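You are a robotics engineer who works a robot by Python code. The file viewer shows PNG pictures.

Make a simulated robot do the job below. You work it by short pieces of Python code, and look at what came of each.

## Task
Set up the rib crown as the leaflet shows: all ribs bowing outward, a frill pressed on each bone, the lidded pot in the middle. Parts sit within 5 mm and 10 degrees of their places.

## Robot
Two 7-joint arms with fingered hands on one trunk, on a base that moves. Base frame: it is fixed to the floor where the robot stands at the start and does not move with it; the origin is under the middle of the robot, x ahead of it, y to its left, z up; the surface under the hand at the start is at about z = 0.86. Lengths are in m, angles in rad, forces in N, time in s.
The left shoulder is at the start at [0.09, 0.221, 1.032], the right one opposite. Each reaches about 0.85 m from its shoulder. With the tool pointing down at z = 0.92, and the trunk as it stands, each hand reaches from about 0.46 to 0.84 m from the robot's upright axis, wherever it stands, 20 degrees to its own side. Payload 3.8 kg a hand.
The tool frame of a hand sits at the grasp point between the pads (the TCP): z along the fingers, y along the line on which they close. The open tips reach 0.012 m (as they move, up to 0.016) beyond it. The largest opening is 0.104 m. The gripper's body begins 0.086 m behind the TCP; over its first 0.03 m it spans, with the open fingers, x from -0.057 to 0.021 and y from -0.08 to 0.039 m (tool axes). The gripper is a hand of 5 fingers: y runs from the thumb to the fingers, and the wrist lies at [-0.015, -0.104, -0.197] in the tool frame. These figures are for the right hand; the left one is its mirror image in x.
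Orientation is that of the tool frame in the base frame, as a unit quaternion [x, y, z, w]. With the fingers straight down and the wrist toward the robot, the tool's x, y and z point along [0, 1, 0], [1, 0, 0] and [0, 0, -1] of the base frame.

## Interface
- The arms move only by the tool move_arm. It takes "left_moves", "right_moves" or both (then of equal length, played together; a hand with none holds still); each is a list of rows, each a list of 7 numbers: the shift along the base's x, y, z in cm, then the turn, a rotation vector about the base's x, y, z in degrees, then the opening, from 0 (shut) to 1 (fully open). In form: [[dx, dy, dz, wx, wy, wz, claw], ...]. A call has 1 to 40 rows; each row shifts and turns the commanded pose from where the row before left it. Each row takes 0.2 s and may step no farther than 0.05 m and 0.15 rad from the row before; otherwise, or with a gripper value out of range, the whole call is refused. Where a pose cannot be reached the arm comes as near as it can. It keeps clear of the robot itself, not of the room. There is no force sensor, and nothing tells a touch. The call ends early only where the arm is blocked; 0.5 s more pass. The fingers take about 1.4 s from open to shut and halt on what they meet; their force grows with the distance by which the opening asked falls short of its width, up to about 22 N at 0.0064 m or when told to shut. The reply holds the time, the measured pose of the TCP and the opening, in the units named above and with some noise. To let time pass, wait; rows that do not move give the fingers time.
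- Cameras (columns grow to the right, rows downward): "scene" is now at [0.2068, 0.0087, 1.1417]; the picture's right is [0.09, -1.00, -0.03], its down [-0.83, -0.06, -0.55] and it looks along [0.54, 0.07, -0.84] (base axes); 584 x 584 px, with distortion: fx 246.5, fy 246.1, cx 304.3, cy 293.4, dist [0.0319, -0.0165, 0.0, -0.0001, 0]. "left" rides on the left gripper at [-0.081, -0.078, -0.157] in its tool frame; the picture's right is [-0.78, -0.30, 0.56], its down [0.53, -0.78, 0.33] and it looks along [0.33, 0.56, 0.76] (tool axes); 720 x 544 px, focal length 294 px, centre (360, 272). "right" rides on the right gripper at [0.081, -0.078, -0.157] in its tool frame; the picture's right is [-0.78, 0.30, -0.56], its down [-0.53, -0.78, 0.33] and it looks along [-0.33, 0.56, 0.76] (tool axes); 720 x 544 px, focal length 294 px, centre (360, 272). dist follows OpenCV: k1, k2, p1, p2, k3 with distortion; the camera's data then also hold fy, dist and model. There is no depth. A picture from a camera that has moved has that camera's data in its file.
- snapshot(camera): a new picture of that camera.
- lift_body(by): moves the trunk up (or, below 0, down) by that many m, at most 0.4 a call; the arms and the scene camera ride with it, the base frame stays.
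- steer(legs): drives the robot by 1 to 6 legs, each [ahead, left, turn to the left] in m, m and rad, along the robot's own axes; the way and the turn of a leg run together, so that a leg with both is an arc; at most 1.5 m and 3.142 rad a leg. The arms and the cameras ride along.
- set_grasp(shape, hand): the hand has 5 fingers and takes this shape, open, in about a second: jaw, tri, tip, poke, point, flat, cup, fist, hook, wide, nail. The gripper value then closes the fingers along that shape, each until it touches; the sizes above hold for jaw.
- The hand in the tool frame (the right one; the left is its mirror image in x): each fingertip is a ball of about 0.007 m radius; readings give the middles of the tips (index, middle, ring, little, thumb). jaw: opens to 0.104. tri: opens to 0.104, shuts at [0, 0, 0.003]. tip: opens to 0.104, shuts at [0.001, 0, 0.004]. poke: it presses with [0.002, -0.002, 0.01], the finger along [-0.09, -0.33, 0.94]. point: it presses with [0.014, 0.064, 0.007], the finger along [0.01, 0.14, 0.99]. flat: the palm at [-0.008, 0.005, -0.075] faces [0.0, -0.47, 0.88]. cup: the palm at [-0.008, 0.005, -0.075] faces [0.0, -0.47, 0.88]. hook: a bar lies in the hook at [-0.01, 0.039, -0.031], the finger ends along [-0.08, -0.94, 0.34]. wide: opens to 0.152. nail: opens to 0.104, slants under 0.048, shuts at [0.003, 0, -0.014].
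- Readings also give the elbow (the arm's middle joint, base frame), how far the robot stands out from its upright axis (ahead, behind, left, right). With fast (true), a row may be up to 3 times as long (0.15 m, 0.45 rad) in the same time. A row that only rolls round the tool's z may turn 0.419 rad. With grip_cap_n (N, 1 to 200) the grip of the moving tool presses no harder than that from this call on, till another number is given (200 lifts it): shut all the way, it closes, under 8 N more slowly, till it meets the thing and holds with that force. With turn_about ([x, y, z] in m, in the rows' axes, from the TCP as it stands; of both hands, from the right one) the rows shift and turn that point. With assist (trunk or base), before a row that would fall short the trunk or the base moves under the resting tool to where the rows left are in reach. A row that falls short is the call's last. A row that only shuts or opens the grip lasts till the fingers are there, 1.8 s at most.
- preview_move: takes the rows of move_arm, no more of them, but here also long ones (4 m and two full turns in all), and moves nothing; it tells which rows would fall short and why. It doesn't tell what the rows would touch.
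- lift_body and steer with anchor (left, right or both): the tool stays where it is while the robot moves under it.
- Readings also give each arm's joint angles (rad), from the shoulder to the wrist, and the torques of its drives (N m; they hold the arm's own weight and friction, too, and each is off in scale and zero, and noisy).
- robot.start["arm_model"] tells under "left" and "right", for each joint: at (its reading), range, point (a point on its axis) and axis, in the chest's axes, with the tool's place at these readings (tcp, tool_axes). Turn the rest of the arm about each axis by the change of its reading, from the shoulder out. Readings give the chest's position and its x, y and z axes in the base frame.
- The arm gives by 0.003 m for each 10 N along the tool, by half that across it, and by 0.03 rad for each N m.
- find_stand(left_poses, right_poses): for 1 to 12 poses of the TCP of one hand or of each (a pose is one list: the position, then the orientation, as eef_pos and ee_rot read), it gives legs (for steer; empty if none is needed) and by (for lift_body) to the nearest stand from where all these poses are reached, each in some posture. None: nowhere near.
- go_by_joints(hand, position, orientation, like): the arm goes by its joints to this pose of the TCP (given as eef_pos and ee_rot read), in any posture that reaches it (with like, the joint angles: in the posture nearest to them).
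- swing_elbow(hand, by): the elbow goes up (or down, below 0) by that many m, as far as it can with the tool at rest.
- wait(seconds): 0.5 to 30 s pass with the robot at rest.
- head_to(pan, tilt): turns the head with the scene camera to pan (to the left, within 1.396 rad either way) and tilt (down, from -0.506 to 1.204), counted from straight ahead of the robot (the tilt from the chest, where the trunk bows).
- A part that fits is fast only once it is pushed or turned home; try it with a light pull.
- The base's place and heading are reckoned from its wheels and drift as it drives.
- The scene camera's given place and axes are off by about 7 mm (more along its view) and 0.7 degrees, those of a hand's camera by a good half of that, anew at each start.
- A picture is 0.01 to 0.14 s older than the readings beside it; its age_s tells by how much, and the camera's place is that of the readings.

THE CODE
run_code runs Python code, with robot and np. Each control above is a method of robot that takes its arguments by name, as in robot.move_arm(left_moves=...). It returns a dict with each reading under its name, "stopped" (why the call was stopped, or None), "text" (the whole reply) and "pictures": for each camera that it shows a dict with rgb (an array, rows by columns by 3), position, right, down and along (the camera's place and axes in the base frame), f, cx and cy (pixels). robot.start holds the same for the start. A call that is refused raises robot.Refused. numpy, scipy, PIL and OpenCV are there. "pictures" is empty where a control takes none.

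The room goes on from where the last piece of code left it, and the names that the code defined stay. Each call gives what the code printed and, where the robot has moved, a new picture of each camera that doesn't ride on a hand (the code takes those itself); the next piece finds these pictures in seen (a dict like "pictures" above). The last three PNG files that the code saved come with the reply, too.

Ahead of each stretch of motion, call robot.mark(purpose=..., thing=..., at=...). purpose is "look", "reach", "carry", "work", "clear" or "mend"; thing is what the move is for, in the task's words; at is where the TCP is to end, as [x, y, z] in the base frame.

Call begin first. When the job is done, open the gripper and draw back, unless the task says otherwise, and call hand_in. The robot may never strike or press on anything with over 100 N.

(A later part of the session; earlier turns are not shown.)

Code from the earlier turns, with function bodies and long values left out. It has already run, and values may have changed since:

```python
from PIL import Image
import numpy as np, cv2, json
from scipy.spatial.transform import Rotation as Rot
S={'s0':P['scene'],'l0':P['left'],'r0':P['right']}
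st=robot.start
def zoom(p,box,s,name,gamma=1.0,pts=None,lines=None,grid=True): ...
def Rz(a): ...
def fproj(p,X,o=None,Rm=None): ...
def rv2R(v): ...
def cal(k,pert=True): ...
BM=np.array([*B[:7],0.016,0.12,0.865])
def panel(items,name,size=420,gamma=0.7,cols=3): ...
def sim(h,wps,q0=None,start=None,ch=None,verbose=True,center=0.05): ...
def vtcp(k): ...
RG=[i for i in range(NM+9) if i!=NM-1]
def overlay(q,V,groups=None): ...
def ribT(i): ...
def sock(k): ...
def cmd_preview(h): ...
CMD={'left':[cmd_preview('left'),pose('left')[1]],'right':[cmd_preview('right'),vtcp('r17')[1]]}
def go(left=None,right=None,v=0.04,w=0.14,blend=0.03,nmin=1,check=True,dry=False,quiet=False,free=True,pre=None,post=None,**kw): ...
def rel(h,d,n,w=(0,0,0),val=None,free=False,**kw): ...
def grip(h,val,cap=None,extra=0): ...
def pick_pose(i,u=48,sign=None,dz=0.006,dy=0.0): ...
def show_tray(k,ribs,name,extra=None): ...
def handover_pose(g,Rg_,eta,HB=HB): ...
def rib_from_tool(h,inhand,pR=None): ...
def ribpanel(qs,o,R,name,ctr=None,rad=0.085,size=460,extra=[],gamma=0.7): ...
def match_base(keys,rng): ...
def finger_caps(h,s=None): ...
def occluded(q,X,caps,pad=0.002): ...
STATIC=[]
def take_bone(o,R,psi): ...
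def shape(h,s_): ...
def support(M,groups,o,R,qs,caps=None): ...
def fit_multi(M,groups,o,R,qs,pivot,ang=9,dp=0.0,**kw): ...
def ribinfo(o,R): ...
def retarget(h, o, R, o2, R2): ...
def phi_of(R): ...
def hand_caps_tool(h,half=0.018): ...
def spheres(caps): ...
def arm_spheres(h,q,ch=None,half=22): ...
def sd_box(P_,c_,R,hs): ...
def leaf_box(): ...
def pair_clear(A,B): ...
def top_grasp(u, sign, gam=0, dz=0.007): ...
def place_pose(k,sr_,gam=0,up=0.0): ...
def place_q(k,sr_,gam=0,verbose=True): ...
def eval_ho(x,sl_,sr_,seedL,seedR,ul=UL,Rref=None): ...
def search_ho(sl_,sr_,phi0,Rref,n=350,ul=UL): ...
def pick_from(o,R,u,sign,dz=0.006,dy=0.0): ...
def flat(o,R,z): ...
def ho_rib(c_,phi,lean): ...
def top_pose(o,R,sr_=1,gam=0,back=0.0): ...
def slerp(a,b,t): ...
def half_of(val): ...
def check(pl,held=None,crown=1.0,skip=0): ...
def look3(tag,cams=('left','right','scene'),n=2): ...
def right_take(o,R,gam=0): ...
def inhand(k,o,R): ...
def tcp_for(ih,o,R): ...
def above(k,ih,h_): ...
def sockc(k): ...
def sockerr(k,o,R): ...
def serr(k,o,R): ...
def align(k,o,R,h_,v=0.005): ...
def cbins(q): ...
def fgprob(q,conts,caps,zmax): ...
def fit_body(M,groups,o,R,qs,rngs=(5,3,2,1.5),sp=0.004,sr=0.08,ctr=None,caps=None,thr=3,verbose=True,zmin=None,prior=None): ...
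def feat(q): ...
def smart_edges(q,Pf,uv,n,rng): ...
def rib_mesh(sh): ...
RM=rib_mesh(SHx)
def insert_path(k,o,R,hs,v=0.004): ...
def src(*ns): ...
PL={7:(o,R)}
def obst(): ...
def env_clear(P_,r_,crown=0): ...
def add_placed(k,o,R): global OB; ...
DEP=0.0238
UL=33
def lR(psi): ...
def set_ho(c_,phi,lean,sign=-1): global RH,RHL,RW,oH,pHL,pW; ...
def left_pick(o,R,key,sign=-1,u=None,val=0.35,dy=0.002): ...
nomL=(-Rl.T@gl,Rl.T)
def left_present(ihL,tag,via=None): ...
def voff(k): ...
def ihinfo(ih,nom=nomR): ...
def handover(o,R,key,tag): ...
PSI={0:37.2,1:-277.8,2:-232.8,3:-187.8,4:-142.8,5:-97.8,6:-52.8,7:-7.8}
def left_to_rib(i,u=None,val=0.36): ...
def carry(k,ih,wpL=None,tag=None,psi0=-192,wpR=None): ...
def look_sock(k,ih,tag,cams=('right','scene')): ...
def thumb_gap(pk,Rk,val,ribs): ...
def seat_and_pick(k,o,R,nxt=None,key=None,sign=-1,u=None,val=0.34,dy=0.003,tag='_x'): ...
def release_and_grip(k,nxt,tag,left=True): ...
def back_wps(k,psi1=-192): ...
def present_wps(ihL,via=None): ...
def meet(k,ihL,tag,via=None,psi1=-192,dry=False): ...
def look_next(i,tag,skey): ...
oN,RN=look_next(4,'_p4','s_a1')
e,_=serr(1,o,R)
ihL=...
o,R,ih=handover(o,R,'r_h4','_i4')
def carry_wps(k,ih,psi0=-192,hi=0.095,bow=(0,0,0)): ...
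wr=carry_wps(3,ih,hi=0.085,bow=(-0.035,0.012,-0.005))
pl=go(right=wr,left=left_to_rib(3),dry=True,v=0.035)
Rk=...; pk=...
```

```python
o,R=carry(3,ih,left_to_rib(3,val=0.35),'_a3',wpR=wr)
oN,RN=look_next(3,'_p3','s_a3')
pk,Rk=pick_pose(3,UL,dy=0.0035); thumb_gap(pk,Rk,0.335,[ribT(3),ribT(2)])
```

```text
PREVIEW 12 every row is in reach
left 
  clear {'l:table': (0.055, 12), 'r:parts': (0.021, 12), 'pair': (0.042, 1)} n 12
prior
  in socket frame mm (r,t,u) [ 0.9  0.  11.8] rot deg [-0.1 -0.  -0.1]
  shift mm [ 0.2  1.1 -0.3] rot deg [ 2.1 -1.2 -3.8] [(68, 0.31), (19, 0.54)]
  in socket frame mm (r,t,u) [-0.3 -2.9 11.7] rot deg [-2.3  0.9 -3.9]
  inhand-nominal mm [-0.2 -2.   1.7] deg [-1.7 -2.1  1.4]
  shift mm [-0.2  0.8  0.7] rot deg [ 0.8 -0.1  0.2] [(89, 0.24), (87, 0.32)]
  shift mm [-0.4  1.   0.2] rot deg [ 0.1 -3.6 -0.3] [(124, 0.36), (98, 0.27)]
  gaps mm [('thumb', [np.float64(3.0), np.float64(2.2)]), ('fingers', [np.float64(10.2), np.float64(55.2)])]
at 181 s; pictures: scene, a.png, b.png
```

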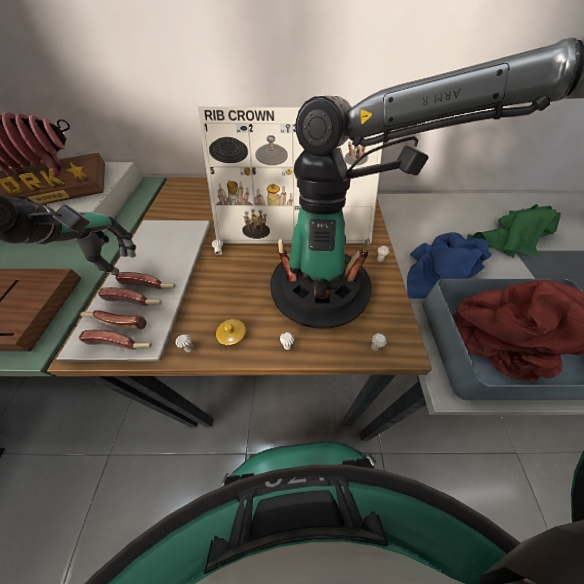

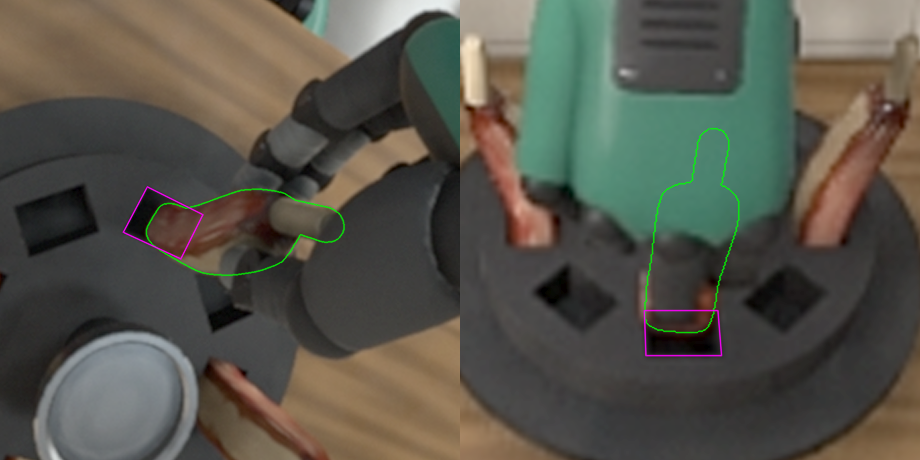

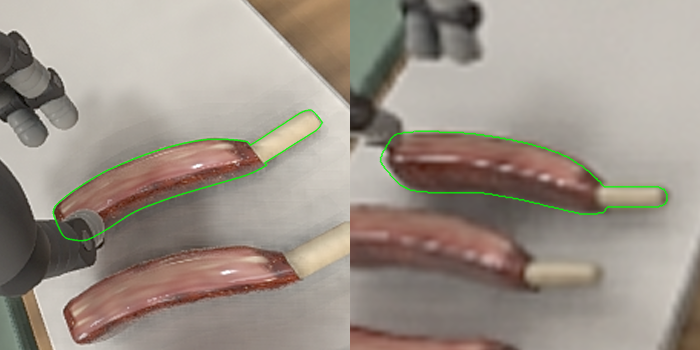

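```python
ih=inhand('r_a3',o,R)
o,R=seat_and_pick(3,o,R,(oN,RN),'l_p3',val=0.335,dy=0.0033,tag='_s3')
e,_=serr(3,o,R)
if e[2]<-22.5:
    ihL=release_and_grip(3,(oN,RN),'_r3'); ihinfo(ihL,nomL)
```

```text
left n 8 err mm [-0.4 -0.2 -0.5] deg [-0.2  0.1 -0.2] w 0.0358 q [ 0.44  1.02 -0.36  1.79  0.95 -1.09  0.21]
right n 8 err mm [-0.6 -0.8  0.9] deg [ 0.2 -0.1  0. ] w 0.0099 q [ 2.04  0.48 -2.05  1.82 -1.06  1.33  1.24]
  force [-0.1 -0.1 -0.2]
  in socket frame mm (r,t,u) [ -0.9  -0.4 -24.7] rot deg [-0.2  0.1  0.1]
  w 0.0149 0.0472 185.3
  shift mm [ 1.2 -2.3  1.1] rot deg [-0.2  0.9  4.5] [(76, 0.26), (0, None)]
  in socket frame mm (r,t,u) [ -0.6   1.7 -22.8] rot deg [ 0.4 -0.8  4.5]
  shift mm [ 3.1 -0.7  0.3] rot deg [1.3 1.5 1.8] [(82, 0.22), (72, 0.39)]
  inhand-nominal mm [0.1 0.5 0.1] deg [ 1.7  1.9 -1.9]
at 185 s; pictures: scene, a.png
```

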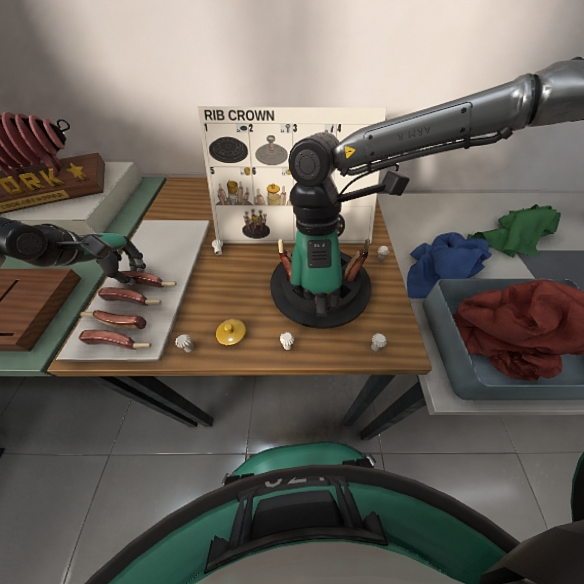

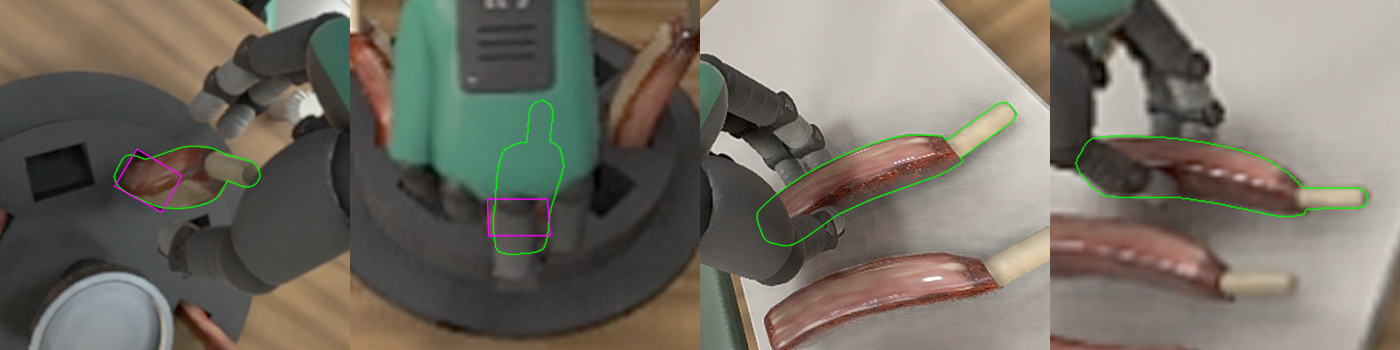

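```python
o,R=meet(3,ihL,'_h3')
qs=[cal(c_+'_h3') for c_ in 'ls']
for k in (7,5,1,3):
    oo,RR=fit_body(RM,RG,*PL[k],qs,sp=0.002,sr=0.06,zmin=0.896,caps=finger_caps('left')+finger_caps('right')+STATIC[:11]); sockerr(k,oo,RR)
panel([(q,np.array([BM[0],BM[1],0.93]),0.12,[c_ for k in PL for c_ in overlay(q,RM@PL[k][1].T+PL[k][0])]) for q in qs],'a.png',size=640)
```

```text
PREVIEW 13 every row is in reach
left 
  clear {'r:parts': (0.01, 3), 'pair': (0.023, 13)} n 13
  shift mm [-1.8 -0.6 -1.6] rot deg [-2.1 -3.2 -2.9] [(83, 0.24), (82, 0.44), (63, 0.34)]
  w 0.0144 off [ 3.5 -1.6 -3.4] [-2.1 -3.1 -3. ]
  shift mm [ 0.5 -0.1 -1.1] rot deg [-2.1  0.7  1.2] [(21, 0.17), (48, 0.39)]
  in socket frame mm (r,t,u) [ -0.8  -3.  -25. ] rot deg [-1.5 -0.2 -2.1]
  shift mm [ 0.7 -0.3  0.3] rot deg [-0.3  0.4  2.3] [(63, 0.18), (69, 0.16)]
  in socket frame mm (r,t,u) [  1.1  -0.3 -24.3] rot deg [-0.3 -0.9 -0.5]
  shift mm [-0.5 -0.2  0.1] rot deg [-0.1 -0.2  1.4] [(92, 0.33), (62, 0.16)]
  in socket frame mm (r,t,u) [ -0.1   0.2 -23.8] rot deg [-0.4 -0.5  2.2]
  shift mm [-0.1  1.2 -0.9] rot deg [-0.2 -0.2  4.4] [(101, 0.27), (50, 0.18)]
  in socket frame mm (r,t,u) [ -0.5  -0.  -23.7] rot deg [ 0.5 -0.6  8.9]
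Traceback (most recent call last):
  File "code118", line 5, in <module>
    panel([(q,np.array([BM[0],BM[1],0.93]),0.12,[c_ for k in PL for c_ in overlay(q,RM@PL[k][1].T+PL[k][0])]) for q in qs],'a.png',size=640)
    ~~~~~^^^^^^^^^^^^^^^^^^^^^^^^^^^^^^^^^^^^^^^^^^^^^^^^^^^^^^^^^^^^^^^^^^^^^^^^^^^^^^^^^^^^^^^^^^^^^^^^^^^^^^^^^^^^^^^^^^^^^^^^^^^^^^^^^^^
  File "code28", line 13, in panel
    L=[(fproj(q,c_[0]),c_[1]) if isinstance(c_,tuple) else fproj(q,c_) for c_ in curves]
                                                           ~~~~~^^^^^^
  File "code26", line 4, in fproj
    cc=(np.asarray(X,float)-(p['position'] if o is None else o))@(p['R'] if Rm is None and 'R' in p else Rof(p) if Rm is None else Rm)
        ~~~~~~~~~~~~~~~~~~~^^~~~~~~~~~~~~~~~~~~~~~~~~~~~~~~~~~~
ValueError: operands could not be broadcast together with shapes (722,2) (3,)
at 188 s; pictures: scene, b.png
```

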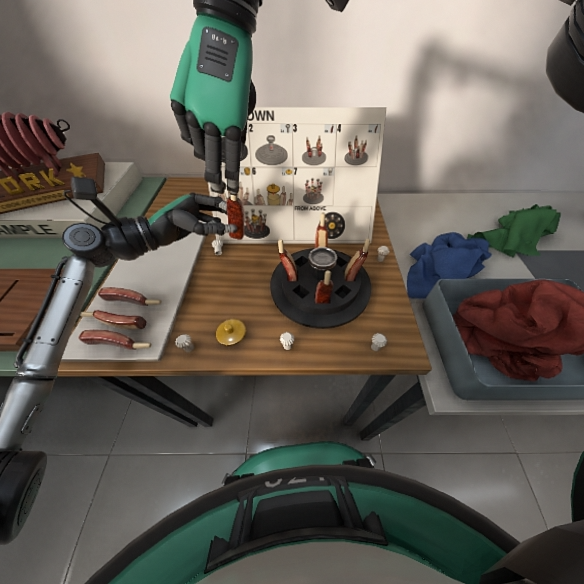

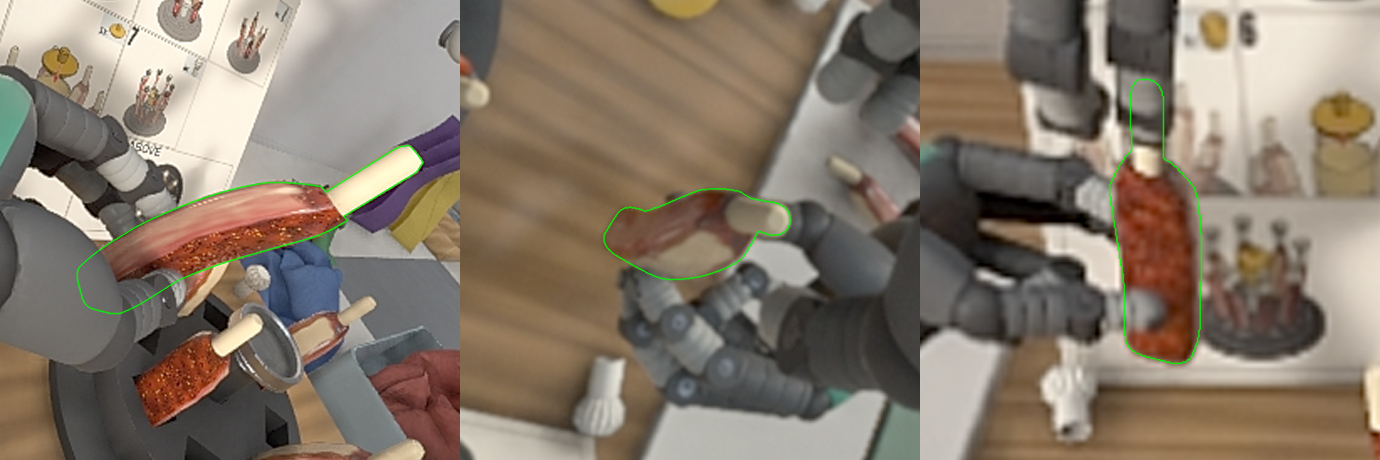

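```python
def crownpanel(qs,name,ks=None,rad=0.12,size=640,ctr=None,poses=None,gamma=0.7):
    ims=[]; poses=poses or PL
    for q in qs:
        c_=np.array([BM[0],BM[1],0.93]) if ctr is None else ctr; uv=fproj(q,c_); hw=max(10,int(rad*q['f']/max((c_-q['position'])@q['along'],0.05))); x0,y0=int(uv[0]-hw),int(uv[1]-hw)
        L=[c for k in (poses if ks is None else ks) for c in overlay(q,RM@poses[k][1].T+poses[k][0])]
        ims.append(cv2.resize(zoom(q,(x0,y0,x0+2*hw,y0+2*hw),size/(2*hw),None,gamma,lines=L,grid=False),(size,size)))
    im=np.hstack(ims)
    if name: Image.fromarray(im).save(name)
    return im
so,Rs_=sock(3); c3=so+[-0.01,0,0.04]
rows=[]
for yaw in (0,9):
    oo,RR=fit_body(RM,RG,so+[0,0,-DEP],Rs_@Rz(yaw).as_matrix(),qs,sp=0.002,sr=np.array([0.01,0.01,0.003]),zmin=0.896,caps=finger_caps('left')+finger_caps('right')+STATIC[:11]); sockerr(3,oo,RR)
    rows.append(crownpanel(qs,None,rad=0.07,size=500,ctr=c3,poses={3:(oo,RR)}))
rows.append(crownpanel(qs,None,rad=0.07,size=500,ctr=c3,ks=[]))
Image.fromarray(np.hstack([np.vstack([r_[:,:500],r_[:,500:]]) for r_ in rows])).save('a.png')
```

```text
shift mm [ 0.3 -0.5  0.1] rot deg [1.8 1.4 0. ] [(87, 0.39), (48, 0.15)]
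  in socket frame mm (r,t,u) [  1.6  -1.4 -23.9] rot deg [-1.6 -1.7  0. ]
  shift mm [1.3 0.6 0.2] rot deg [-0.4  0.5 -0. ] [(95, 0.21), (50, 0.19)]
  in socket frame mm (r,t,u) [ -0.6  -0.3 -23.7] rot deg [ 0.4 -0.5  9. ]
at 188 s; pictures: a.png
```

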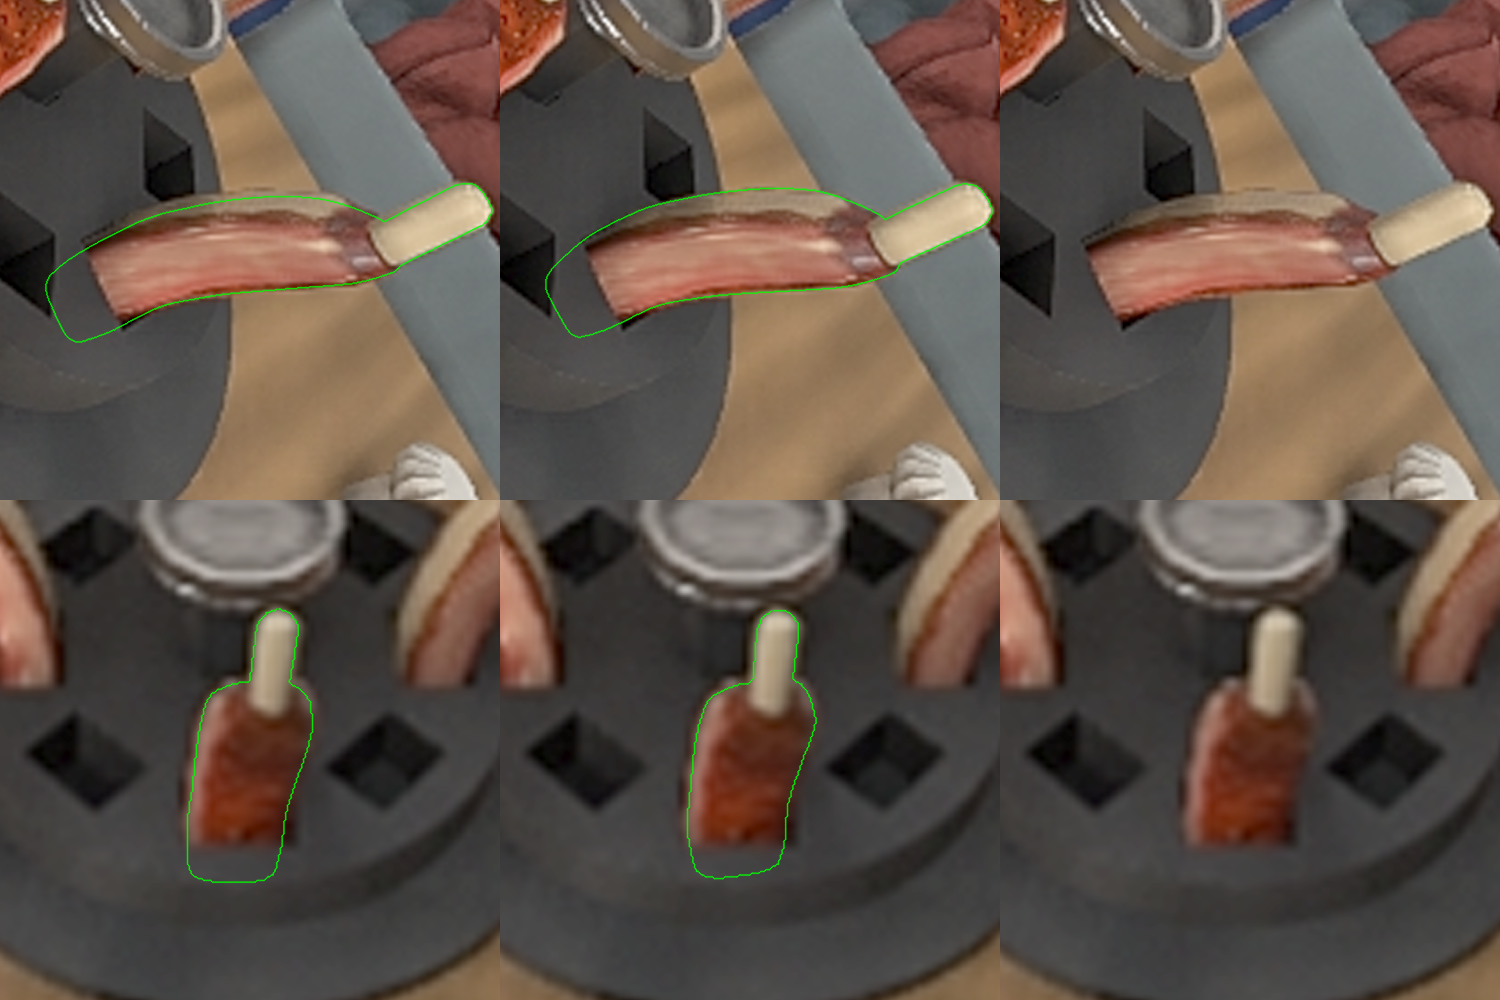

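```python
def fit_stand(k,qs,yaws=(-7,0,7),verbose=True,tilt=0.004):
    so,Rs_=sock(k); best=None
    caps=lambda q:finger_caps('left',q['st'])+finger_caps('right',q['st'])
    cp=caps(qs[0])+STATIC[:11]+[c for j in PL if j!=k for c in ribcaps(*PL[j])]
    for yaw in yaws:
        oo,RR=so+[0,0,-0.0239],rv2R(-0.008*Rs_[:,1])@Rs_@Rz(yaw).as_matrix()
        oo,RR=fit_body(RM,RG,oo,RR,qs,sp=np.array([0.003,0.003,0.0002]),sr=np.array([tilt,tilt,0.15]),ctr=[0,0,0],zmin=0.896,caps=cp,verbose=False)
        s_=support(RM,RG,oo,RR,qs,cp)
        if best is None or s_>best[0]: best=(s_,oo,RR)
        if verbose>1: e,a=serr(k,oo,RR); print('    ',yaw,round(s_,2),e.round(1),a.round(1))
    if verbose: print(k,end=''); sockerr(k,*best[1:])
    return best[1:]
def ribcaps(o,R): return [(o+R@np.array(a),o+R@np.array(b),r_) for a,b,r_ in (([0,0,0.02],[0.004,0,0.05],0.011),([0.004,0,0.05],[0.019,0,0.09],0.011),([0.0217,0,0.1],[0.0217,0,0.125],0.005))]
for k,tag in ((7,'_c1'),(5,'_r5'),(1,'_r1'),(3,'_r3')):
    print('right only'); fit_stand(k,[cal('r'+tag)],verbose=2)
    print('left+scene'); fit_stand(k,[cal('l_h3'),cal('s_h3')],verbose=1)
```

```text
right only
     -7 0.49 [ -0.1  -0.3 -23.9] [ 0.2 -1.2 -4.8]
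     0 0.48 [ -0.1  -0.4 -23.9] [ 0.1 -1.3 -4.7]
     7 0.53 [ -0.6  -0.  -23.9] [ 0.  -1.3 -0.8]
7  in socket frame mm (r,t,u) [ -0.6  -0.  -23.9] rot deg [ 0.  -1.3 -0.8]
left+scene
7  in socket frame mm (r,t,u) [ -0.6  -2.  -23.9] rot deg [ 0.1 -0.5  2.7]
right only
     -7 0.48 [  0.4   0.1 -23.9] [ 0.1 -0.4 -2.6]
     0 0.47 [  0.4  -0.  -23.9] [ 0.  -0.5 -2.5]
     7 0.47 [  0.4  -0.1 -23.9] [-0.  -0.5 -2.4]
5  in socket frame mm (r,t,u) [  0.4   0.1 -23.9] rot deg [ 0.1 -0.4 -2.6]
left+scene
5  in socket frame mm (r,t,u) [  0.5  -0.5 -23.9] rot deg [-0.1 -0.5  1.5]
right only
     -7 0.45 [  0.1   0.7 -23.9] [ 0.  -0.4  1. ]
     0 0.43 [  0.1   0.6 -23.9] [-0.  -0.5  0.9]
     7 0.45 [ -0.1   0.6 -23.9] [-0.1 -0.5  2.1]
1  in socket frame mm (r,t,u) [  0.1   0.7 -23.9] rot deg [ 0.  -0.4  1. ]
left+scene
1  in socket frame mm (r,t,u) [ -0.1   0.5 -23.9] rot deg [-0.1 -0.5  3.5]
right only
     -7 0.31 [ -0.7   1.1 -23.9] [ 0.1 -0.7  4.1]
     0 0.32 [ -0.7   1.1 -23.9] [ 0.1 -0.7  3.9]
     7 0.32 [ -0.6   0.9 -23.9] [-0.  -0.7  4. ]
3  in socket frame mm (r,t,u) [ -0.7   1.1 -23.9] rot deg [ 0.1 -0.7  3.9]
left+scene
3  in socket frame mm (r,t,u) [ -0.3  -0.5 -23.8] rot deg [ 0.1 -0.7  8. ]
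at 188 s; pictures: none, as the robot has not moved
```

```python
for k in (7,5,1,3): PL[k]=fit_stand(k,[cal('l_h3'),cal('s_h3')],verbose=0)
OB=obst(); STATIC[11:]=[c for j in PL for c in ribcaps(*PL[j])]
qs=look3('_h3b',n=1); o,R=fit_body(RM,RG,o,R,qs)
o,R,ih=handover(o,R,'r_h3b','_i3')
wr=carry_wps(6,ih,hi=0.115,bow=(0,0,0.0))
pl=go(right=wr,left=left_to_rib(2),dry=True,v=0.035); check(pl,held={'right':ih},crown=0); sim('right',wr+[(*above(6,ih,-0.025),0)])
pk,Rk=pick_pose(2,UL,dy=0.002); thumb_gap(pk,Rk,0.35,[ribT(2),ribT(1)])
```

```text
shift mm [ 0.  0. -0.] rot deg [ 0.  -0.  -0.1] [(81, 0.24), (84, 0.46), (61, 0.37)]
right n 8 err mm [-0.6  0.5  0.3] deg [-0.2 -0.1  0. ] w 0.0472 q [ 2.01  0.11 -1.84  1.12 -0.8   1.43  1.12]
right grip 0 w 0.0123 tips [[0.0095, 0.0094, 0.0047], [-0.0085, 0.0098, 0.0041], [0.0003, -0.0201, 0.0037]] None
left grip 0.45 w 0.0458 tips [[-0.0093, 0.0302, 0.0045], [0.0088, 0.0307, 0.0039], [0.0008, -0.0318, 0.003]] None
  shift mm [ 0.9 -1.5 -1.6] rot deg [0.6 1.2 3.8] [(50, 0.36), (71, 0.37), (46, 0.31)]
  inhand-nominal mm [ 2.2 -3.2  2.7] deg [-2.3 -1.5 -3.1]
  w 0.0079
PREVIEW 22 every row is in reach
left 
  clear {'l:table': (0.055, 22), 'r:table': (0.03, 22), 'r:parts': (0.016, 22), 'pair': (0.037, 1)} n 22
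right n 21 worst 0.0 minmargin 0.17 q [ 1.9   0.63 -1.95  1.57 -1.63  1.41 -1.26] elbow [ 0.16 -0.41  1.25]
  gaps mm [('thumb', [np.float64(5.2), np.float64(11.2)]), ('fingers', [np.float64(9.5), np.float64(65.8)])]
at 195 s; pictures: scene, a.png
```

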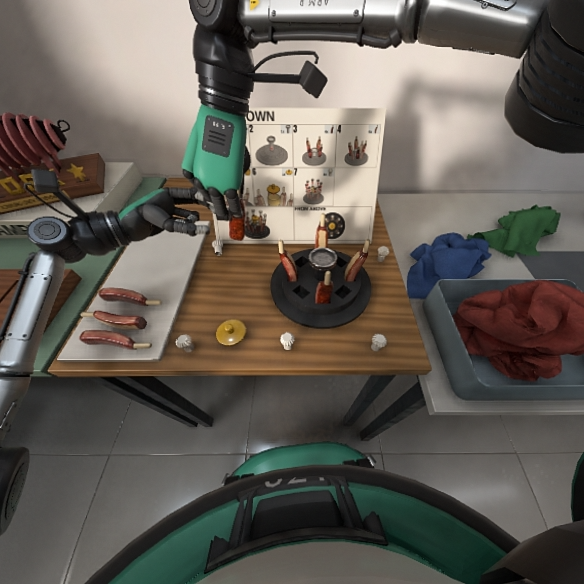

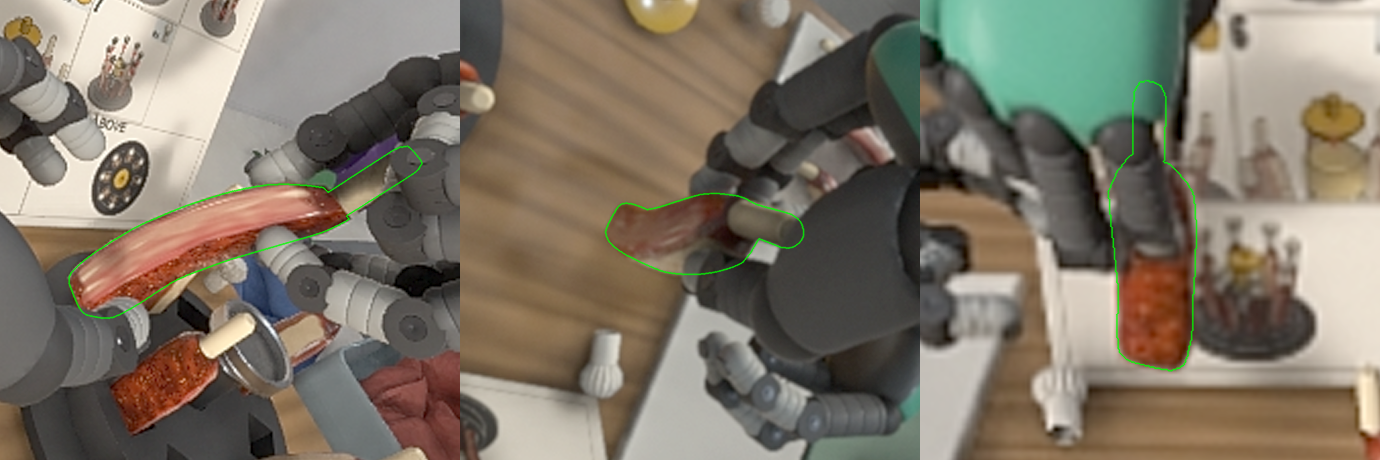

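```python
def look_sock(k,ih,tag,cams=('right','scene')):
    qs=look3(tag,cams=cams,n=1); o,R=rib_from_tool('right',ih,vtcp('r'+tag)); print('prior'); sockerr(k,o,R)
    o,R=fit_body(RM,RG,o,R,qs,sp=0.0015,sr=np.array([0.03,0.03,0.004]),zmin=0.896); sockerr(k,o,R); ribpanel(qs,o,R,'a.png',extra=[sockc(k)]); ihinfo(inhand('r'+tag,o,R)); print('  w',st['right_grip_width']); return o,R
def yawfix(ih,deg):  # assume the rib is turned by deg more (about its own axis, through the grip) than fitted
    c_=np.array([0.012,0,0.078]); Rn=ih[1]@Rz(deg).as_matrix(); return ih[0]+ih[1]@c_-Rn@c_,Rn
ih=yawfix(ih,2.5)
wr=carry_wps(6,ih,hi=0.115)
o,R=carry(6,ih,left_to_rib(2,val=0.35),'_a6',wpR=wr)
oN,RN=look_next(2,'_p2','s_a6')
pk,Rk=pick_pose(2,UL,dy=0.001); thumb_gap(pk,Rk,0.35,[ribT(2),ribT(1)])
```

```text
PREVIEW 20 every row is in reach
left 
  clear {'l:table': (0.055, 20), 'r:parts': (0.021, 20), 'pair': (0.038, 1)} n 20
prior
  in socket frame mm (r,t,u) [-0.1  0.1 12.3] rot deg [-0.  -0.2  0.1]
  shift mm [1.4 1.  1. ] rot deg [ 0.3 -0.  -0. ] [(75, 0.33), (51, 0.36)]
  in socket frame mm (r,t,u) [-0.4  2.1 13.3] rot deg [0.2 0.  0.1]
  inhand-nominal mm [ 3.9 -3.6  1.8] deg [-2.1 -2.3 -5.5]
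  w 0.0074
  shift mm [-0.4 -1.2  0.6] rot deg [1.3 1.4 0.4] [(94, 0.22), (90, 0.19)]
  shift mm [-1.   0.7  1.5] rot deg [-0.1  1.8 -0.5] [(127, 0.36), (101, 0.28)]
  gaps mm [('thumb', [np.float64(6.2), np.float64(11.1)]), ('fingers', [np.float64(8.5), np.float64(65.2)])]
at 200 s; pictures: scene, a.png, b.png
```

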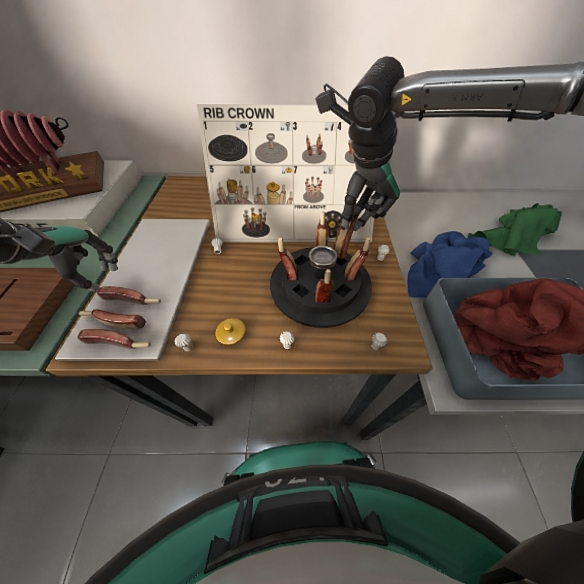

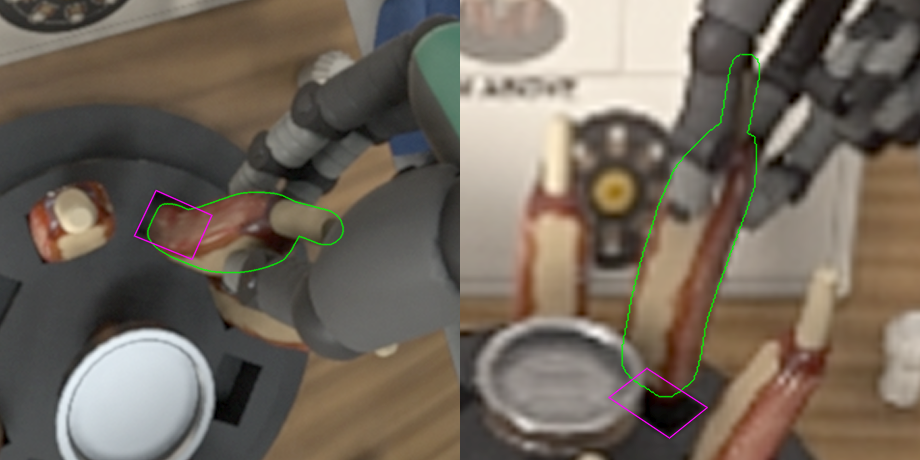

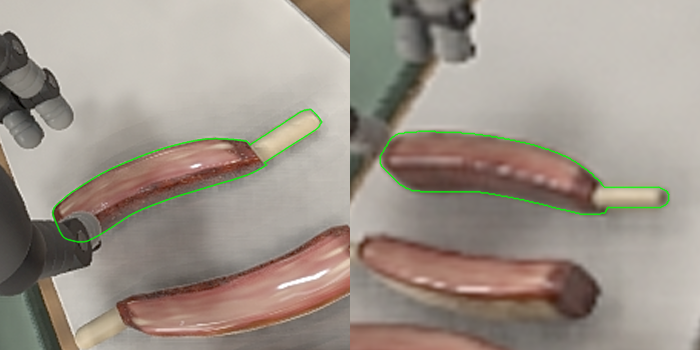

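```python
ih=inhand('r_a6',o,R)
o,R=seat_and_pick(6,o,R,(oN,RN),'l_p2',val=0.35,dy=0.001,tag='_s6')
e,_=serr(6,o,R)
def add_placed(k,o,R):
    global OB
    PL[k]=(o,R); OB=obst(); STATIC[11:]=[c for j in PL for c in ribcaps(*PL[j])]
if e[2]<-22.0:
    ihL=release_and_grip(6,(oN,RN),'_r6'); ihinfo(ihL,nomL)
    fit_stand(6,[cal('r_r6')]); fit_stand(6,[cal('r_r6'),cal('s_r6')]); fit_stand(7,[cal('r_r6'),cal('r_a6'),cal('s_r6')])
```

```text
left n 8 err mm [ 0.3  0.3 -0.7] deg [-0.1 -0.1 -0. ] w 0.0359 q [ 0.14  1.16 -0.13  1.93  1.02 -1.01  0.23]
right n 8 err mm [-0.5  0.6  1.8] deg [ 0.1 -0.2  0.1] w 0.0074 q [ 1.92  0.64 -1.96  1.59 -1.62  1.42 -1.21]
  force [0.4 0.2 1.6]
  in socket frame mm (r,t,u) [ -0.1   0.6 -24. ] rot deg [0.2 0.  0. ]
  w 0.0151 0.048 203.7
  shift mm [-0.9  1.   0.6] rot deg [-0.8 -0.2 -4.5] [(76, 0.26), (29, 0.34)]
  in socket frame mm (r,t,u) [ -0.4   0.4 -23.4] rot deg [-0.3 -0.8 -4.5]
  shift mm [ 0.9 -0.3  0.7] rot deg [ 1.7 -0.6 -0.5] [(79, 0.26), (73, 0.34)]
  inhand-nominal mm [-1.  -0.4 -2.1] deg [1.5 2.8 0.5]
6  in socket frame mm (r,t,u) [ -0.9   0.6 -23.9] rot deg [-0.1 -0.5 -3.7]
6  in socket frame mm (r,t,u) [ -0.8   0.5 -23.9] rot deg [-0.1 -0.5 -4.2]
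7  in socket frame mm (r,t,u) [ -2.9  -0.2 -23.9] rot deg [ 0.4  1.1 -2.4]
at 204 s; pictures: scene, a.png
```

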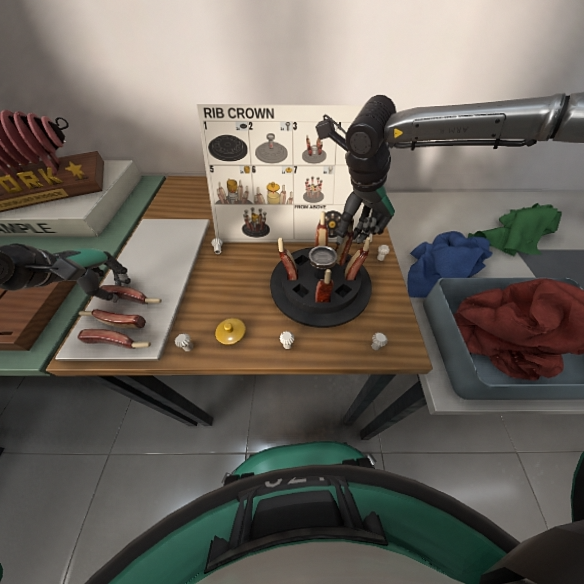

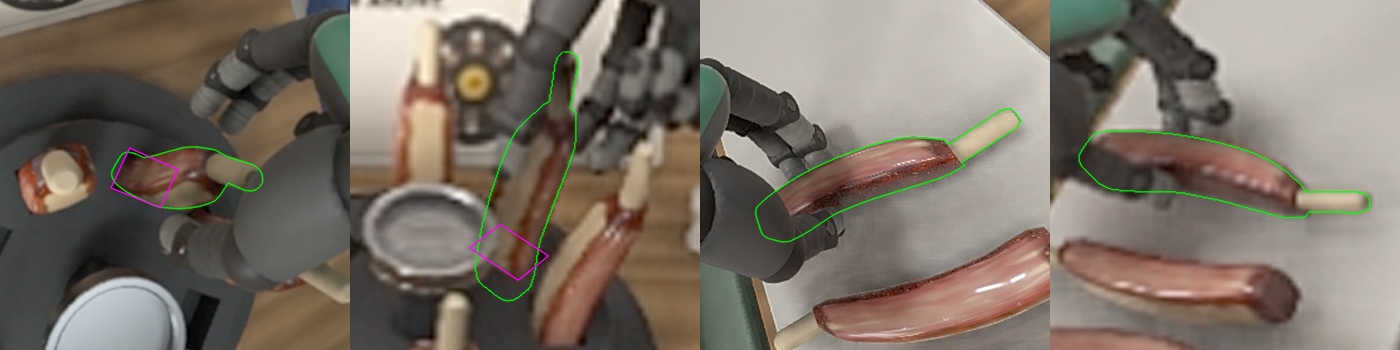

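```python
o,R=meet(6,ihL,'_h2')
fit_stand(6,[cal('l_h2'),cal('s_h2')])
for u in (16,20,24,28):
    for dy,val in ((0.003,0.33),(0.004,0.34)):
        pk,Rk=pick_pose(1,u,dy=dy); print(u,dy,val,end=''); thumb_gap(pk,Rk,val,[ribT(1),ribT(0)])
```

```text
PREVIEW 21 every row is in reach
left 
  clear {'l:table': (0.057, 3), 'l:lefttable': (0.059, 3), 'r:parts': (0.024, 3), 'pair': (0.023, 21)} n 21
  shift mm [ 0.5 -1.2 -0.7] rot deg [-1.2  0.5 -1.8] [(89, 0.22), (70, 0.35), (56, 0.44)]
  w 0.0156 off [ 0.4 -2.5 -3.4] [-1.1  0.5 -1.5]
6  in socket frame mm (r,t,u) [ -0.5   0.4 -23.9] rot deg [-0.1 -0.5 -4.2]
16 0.003 0.33  gaps mm [('thumb', [np.float64(3.0), np.float64(-3.0)]), ('fingers', [np.float64(9.0), np.float64(44.9)])]
16 0.004 0.34  gaps mm [('thumb', [np.float64(2.5), np.float64(-2.6)]), ('fingers', [np.float64(10.5), np.float64(46.4)])]
20 0.003 0.33  gaps mm [('thumb', [np.float64(3.0), np.float64(-4.1)]), ('fingers', [np.float64(9.0), np.float64(44.2)])]
20 0.004 0.34  gaps mm [('thumb', [np.float64(2.5), np.float64(-3.8)]), ('fingers', [np.float64(10.5), np.float64(45.6)])]
24 0.003 0.33  gaps mm [('thumb', [np.float64(3.1), np.float64(-4.8)]), ('fingers', [np.float64(8.8), np.float64(43.5)])]
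24 0.004 0.34  gaps mm [('thumb', [np.float64(2.6), np.float64(-4.6)]), ('fingers', [np.float64(10.3), np.float64(45.0)])]
28 0.003 0.33  gaps mm [('thumb', [np.float64(3.3), np.float64(-5.8)]), ('fingers', [np.float64(8.6), np.float64(43.1)])]
28 0.004 0.34  gaps mm [('thumb', [np.float64(2.8), np.float64(-5.5)]), ('fingers', [np.float64(10.1), np.float64(44.6)])]
at 208 s; pictures: scene, b.png
```

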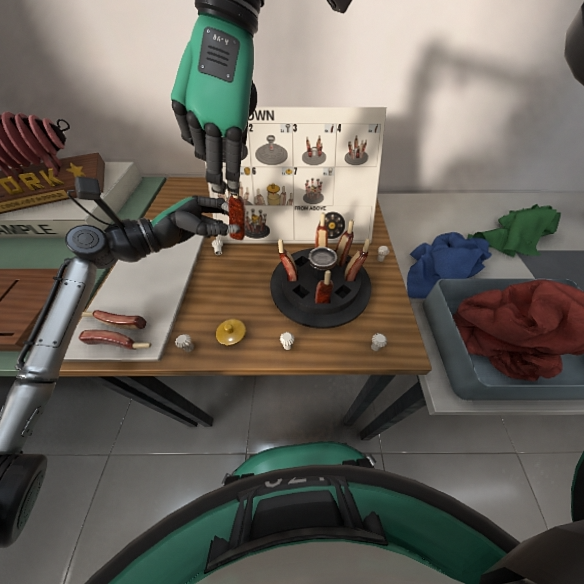

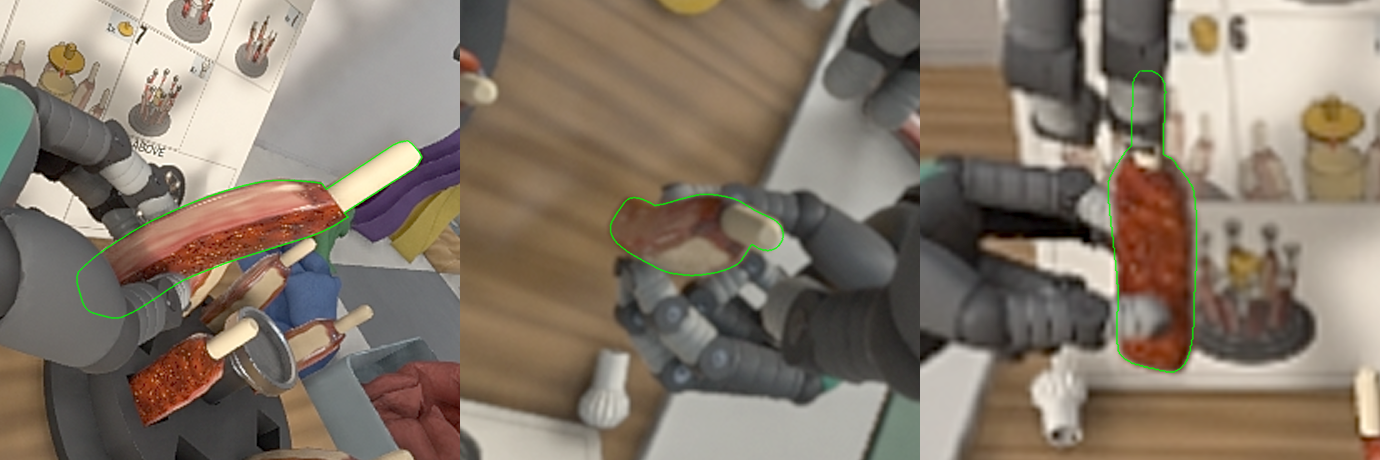

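```python
def handover(o,R,key,tag,dx=0.0012):
    off=voff(key)-top_pose(o,R,1)[1].as_matrix()[:,0]*dx; pT,RT=top_pose(o-off,R,1)
    robot.mark(purpose='reach',thing='rib, taken over by the right hand',at=pT.tolist())
    right_take(o-off,R); grip('right',0,cap=200)
    assert 0.005<st['right_grip_width']<0.024
    p0,Ra=CMD['left']; z=Ra.as_matrix()[:,2]
    robot.mark(purpose='clear',thing='rib (left hand lets go)',at=(p0-z*0.045).tolist())
    grip('left',0.45)
    go(left=[(p0-z*0.045,Ra,0.45)],v=0.025,quiet=True)
    qs=look3(tag,n=1); o,R=fit_body(RM,RG,o,R,qs,sp=0.004,sr=0.08); ribpanel(qs,o,R,'a.png')
    ih=inhand('r'+tag,o,R); ihinfo(ih); print('  w',st['right_grip_width']); return o,R,ih
o,R,ih=handover(o,R,'r_h2','_i2')
ih=yawfix(ih,1.0)
wr=carry_wps(4,ih,hi=0.115,bow=(-0.01,0,0.0)); wl=left_to_rib(1,u=18,val=0.34)
pl=go(right=wr,left=wl,dry=True,v=0.035); check(pl,held={'right':ih},crown=0); sim('right',wr+[(*above(4,ih,-0.025),0)]); sim('left',wl+[(*pick_pose(1,18),0.34)])
```

```text
right n 8 err mm [ 0.9 -0.3  0.2] deg [-0.  -0.   0.2] w 0.047 q [ 2.01  0.08 -1.88  1.02 -0.7   1.5   1.03]
right grip 0 w 0.0151 tips [[0.008, 0.0129, 0.0049], [-0.0097, 0.0142, 0.0042], [0.0005, -0.0146, 0.0026]] None
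left grip 0.45 w 0.046 tips [[-0.0081, 0.0296, 0.0036], [0.0084, 0.0298, 0.0044], [-0.0002, -0.0315, 0.0026]] None
  shift mm [ 0.2  1.4 -1.6] rot deg [ 0.3 -0.3 -2.3] [(52, 0.28), (61, 0.29), (36, 0.16)]
  inhand-nominal mm [-1.6  0.8  2. ] deg [0.8 0.5 2.4]
  w 0.0134
PREVIEW 12 every row is in reach
left 
  clear {'l:table': (0.055, 12), 'r:table': (0.03, 12), 'r:parts': (0.016, 3), 'pair': (0.045, 1)} n 12
right n 11 worst 0.0 minmargin 0.24 q [ 2.    0.64 -2.02  1.85 -1.25  1.56  0.4 ] elbow [ 0.16 -0.41  1.27]
left n 12 worst 0.0 minmargin 0.17 q [-0.31  1.13  0.17  2.3   0.78 -1.09  0.54] elbow [-0.08  0.46  1.07]
at 215 s; pictures: scene, a.png
```

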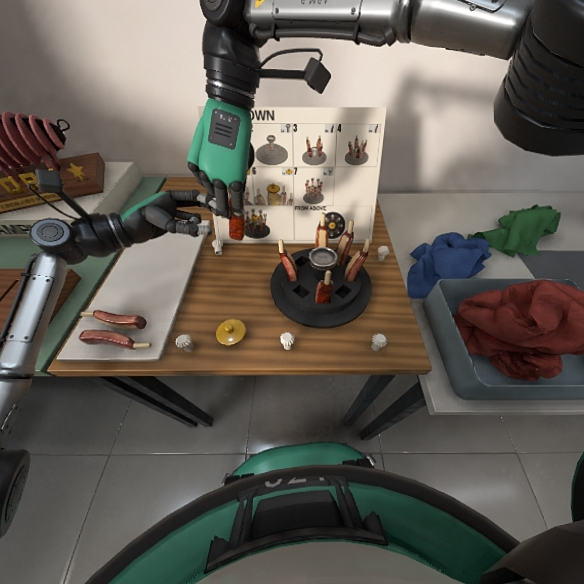

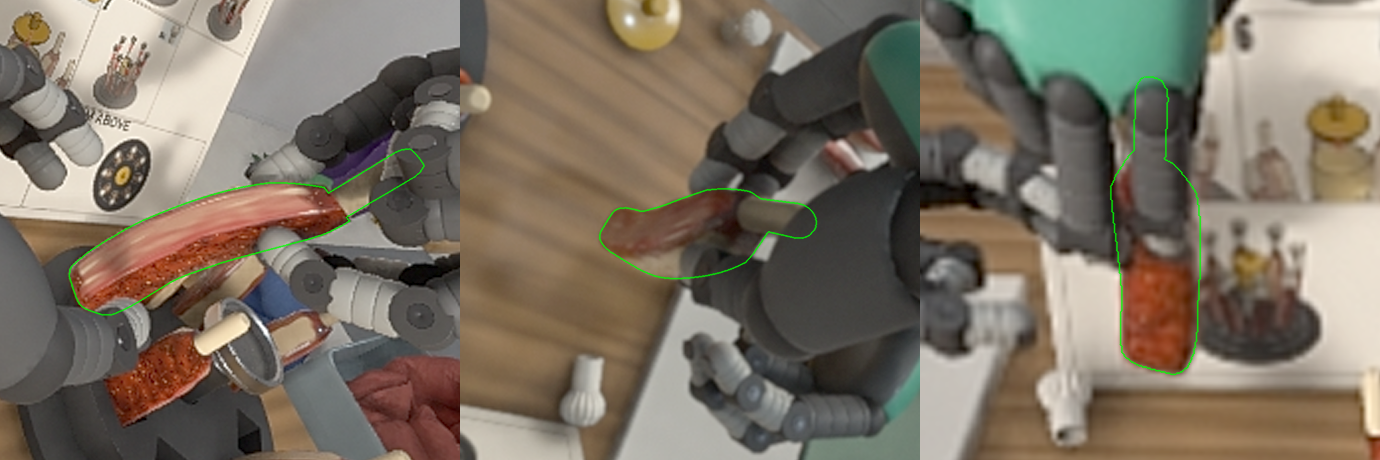

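```python
wr=carry_wps(4,ih,hi=0.115,bow=(-0.01,0,0.005))
o,R=carry(4,ih,wl,'_a4',wpR=wr)
oN,RN=look_next(1,'_p1','s_a4')
for u,dy,dz in ((18,0.003,0.012),(18,0.0035,0.010),(18,0.0065,0.0075)):
    pk,Rk=pick_pose(1,u,dy=dy,dz=dz); print(u,dy,dz,end=''); thumb_gap(pk,Rk,0.34,[ribT(1),ribT(0)])
Image.fromarray(S['l_p1']['rgb']).save('c.png')
```

```text
PREVIEW 12 every row is in reach
left 
  clear {'l:table': (0.055, 12), 'r:parts': (0.02, 4), 'pair': (0.042, 1)} n 12
prior
  in socket frame mm (r,t,u) [-1.2 -0.6 10.4] rot deg [ 0.1 -0.1 -0.1]
  shift mm [0.  0.1 0.6] rot deg [-0.2 -0.5 -0. ] [(66, 0.18), (37, 0.13)]
  in socket frame mm (r,t,u) [-1.6 -0.2 11. ] rot deg [ 0.6  0.2 -0.1]
  inhand-nominal mm [-1.8  0.6  1.5] deg [1.  0.6 1.3]
  w 0.0134
  shift mm [ 0.4 -0.3  1. ] rot deg [1.5 0.  0.2] [(46, 0.29), (51, 0.3)]
  shift mm [-1.  -0.4  2.5] rot deg [-0.7  2.5  0.1] [(105, 0.3), (100, 0.24)]
18 0.003 0.012  gaps mm [('thumb', [np.float64(3.6), np.float64(0.4)]), ('fingers', [np.float64(9.5), np.float64(46.4)])]
18 0.0035 0.01  gaps mm [('thumb', [np.float64(2.9), np.float64(0.1)]), ('fingers', [np.float64(9.9), np.float64(46.8)])]
18 0.0065 0.0075  gaps mm [('thumb', [np.float64(-0.2), np.float64(0.7)]), ('fingers', [np.float64(12.9), np.float64(49.8)])]
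at 218 s; pictures: scene, a.png, b.png, c.png
```

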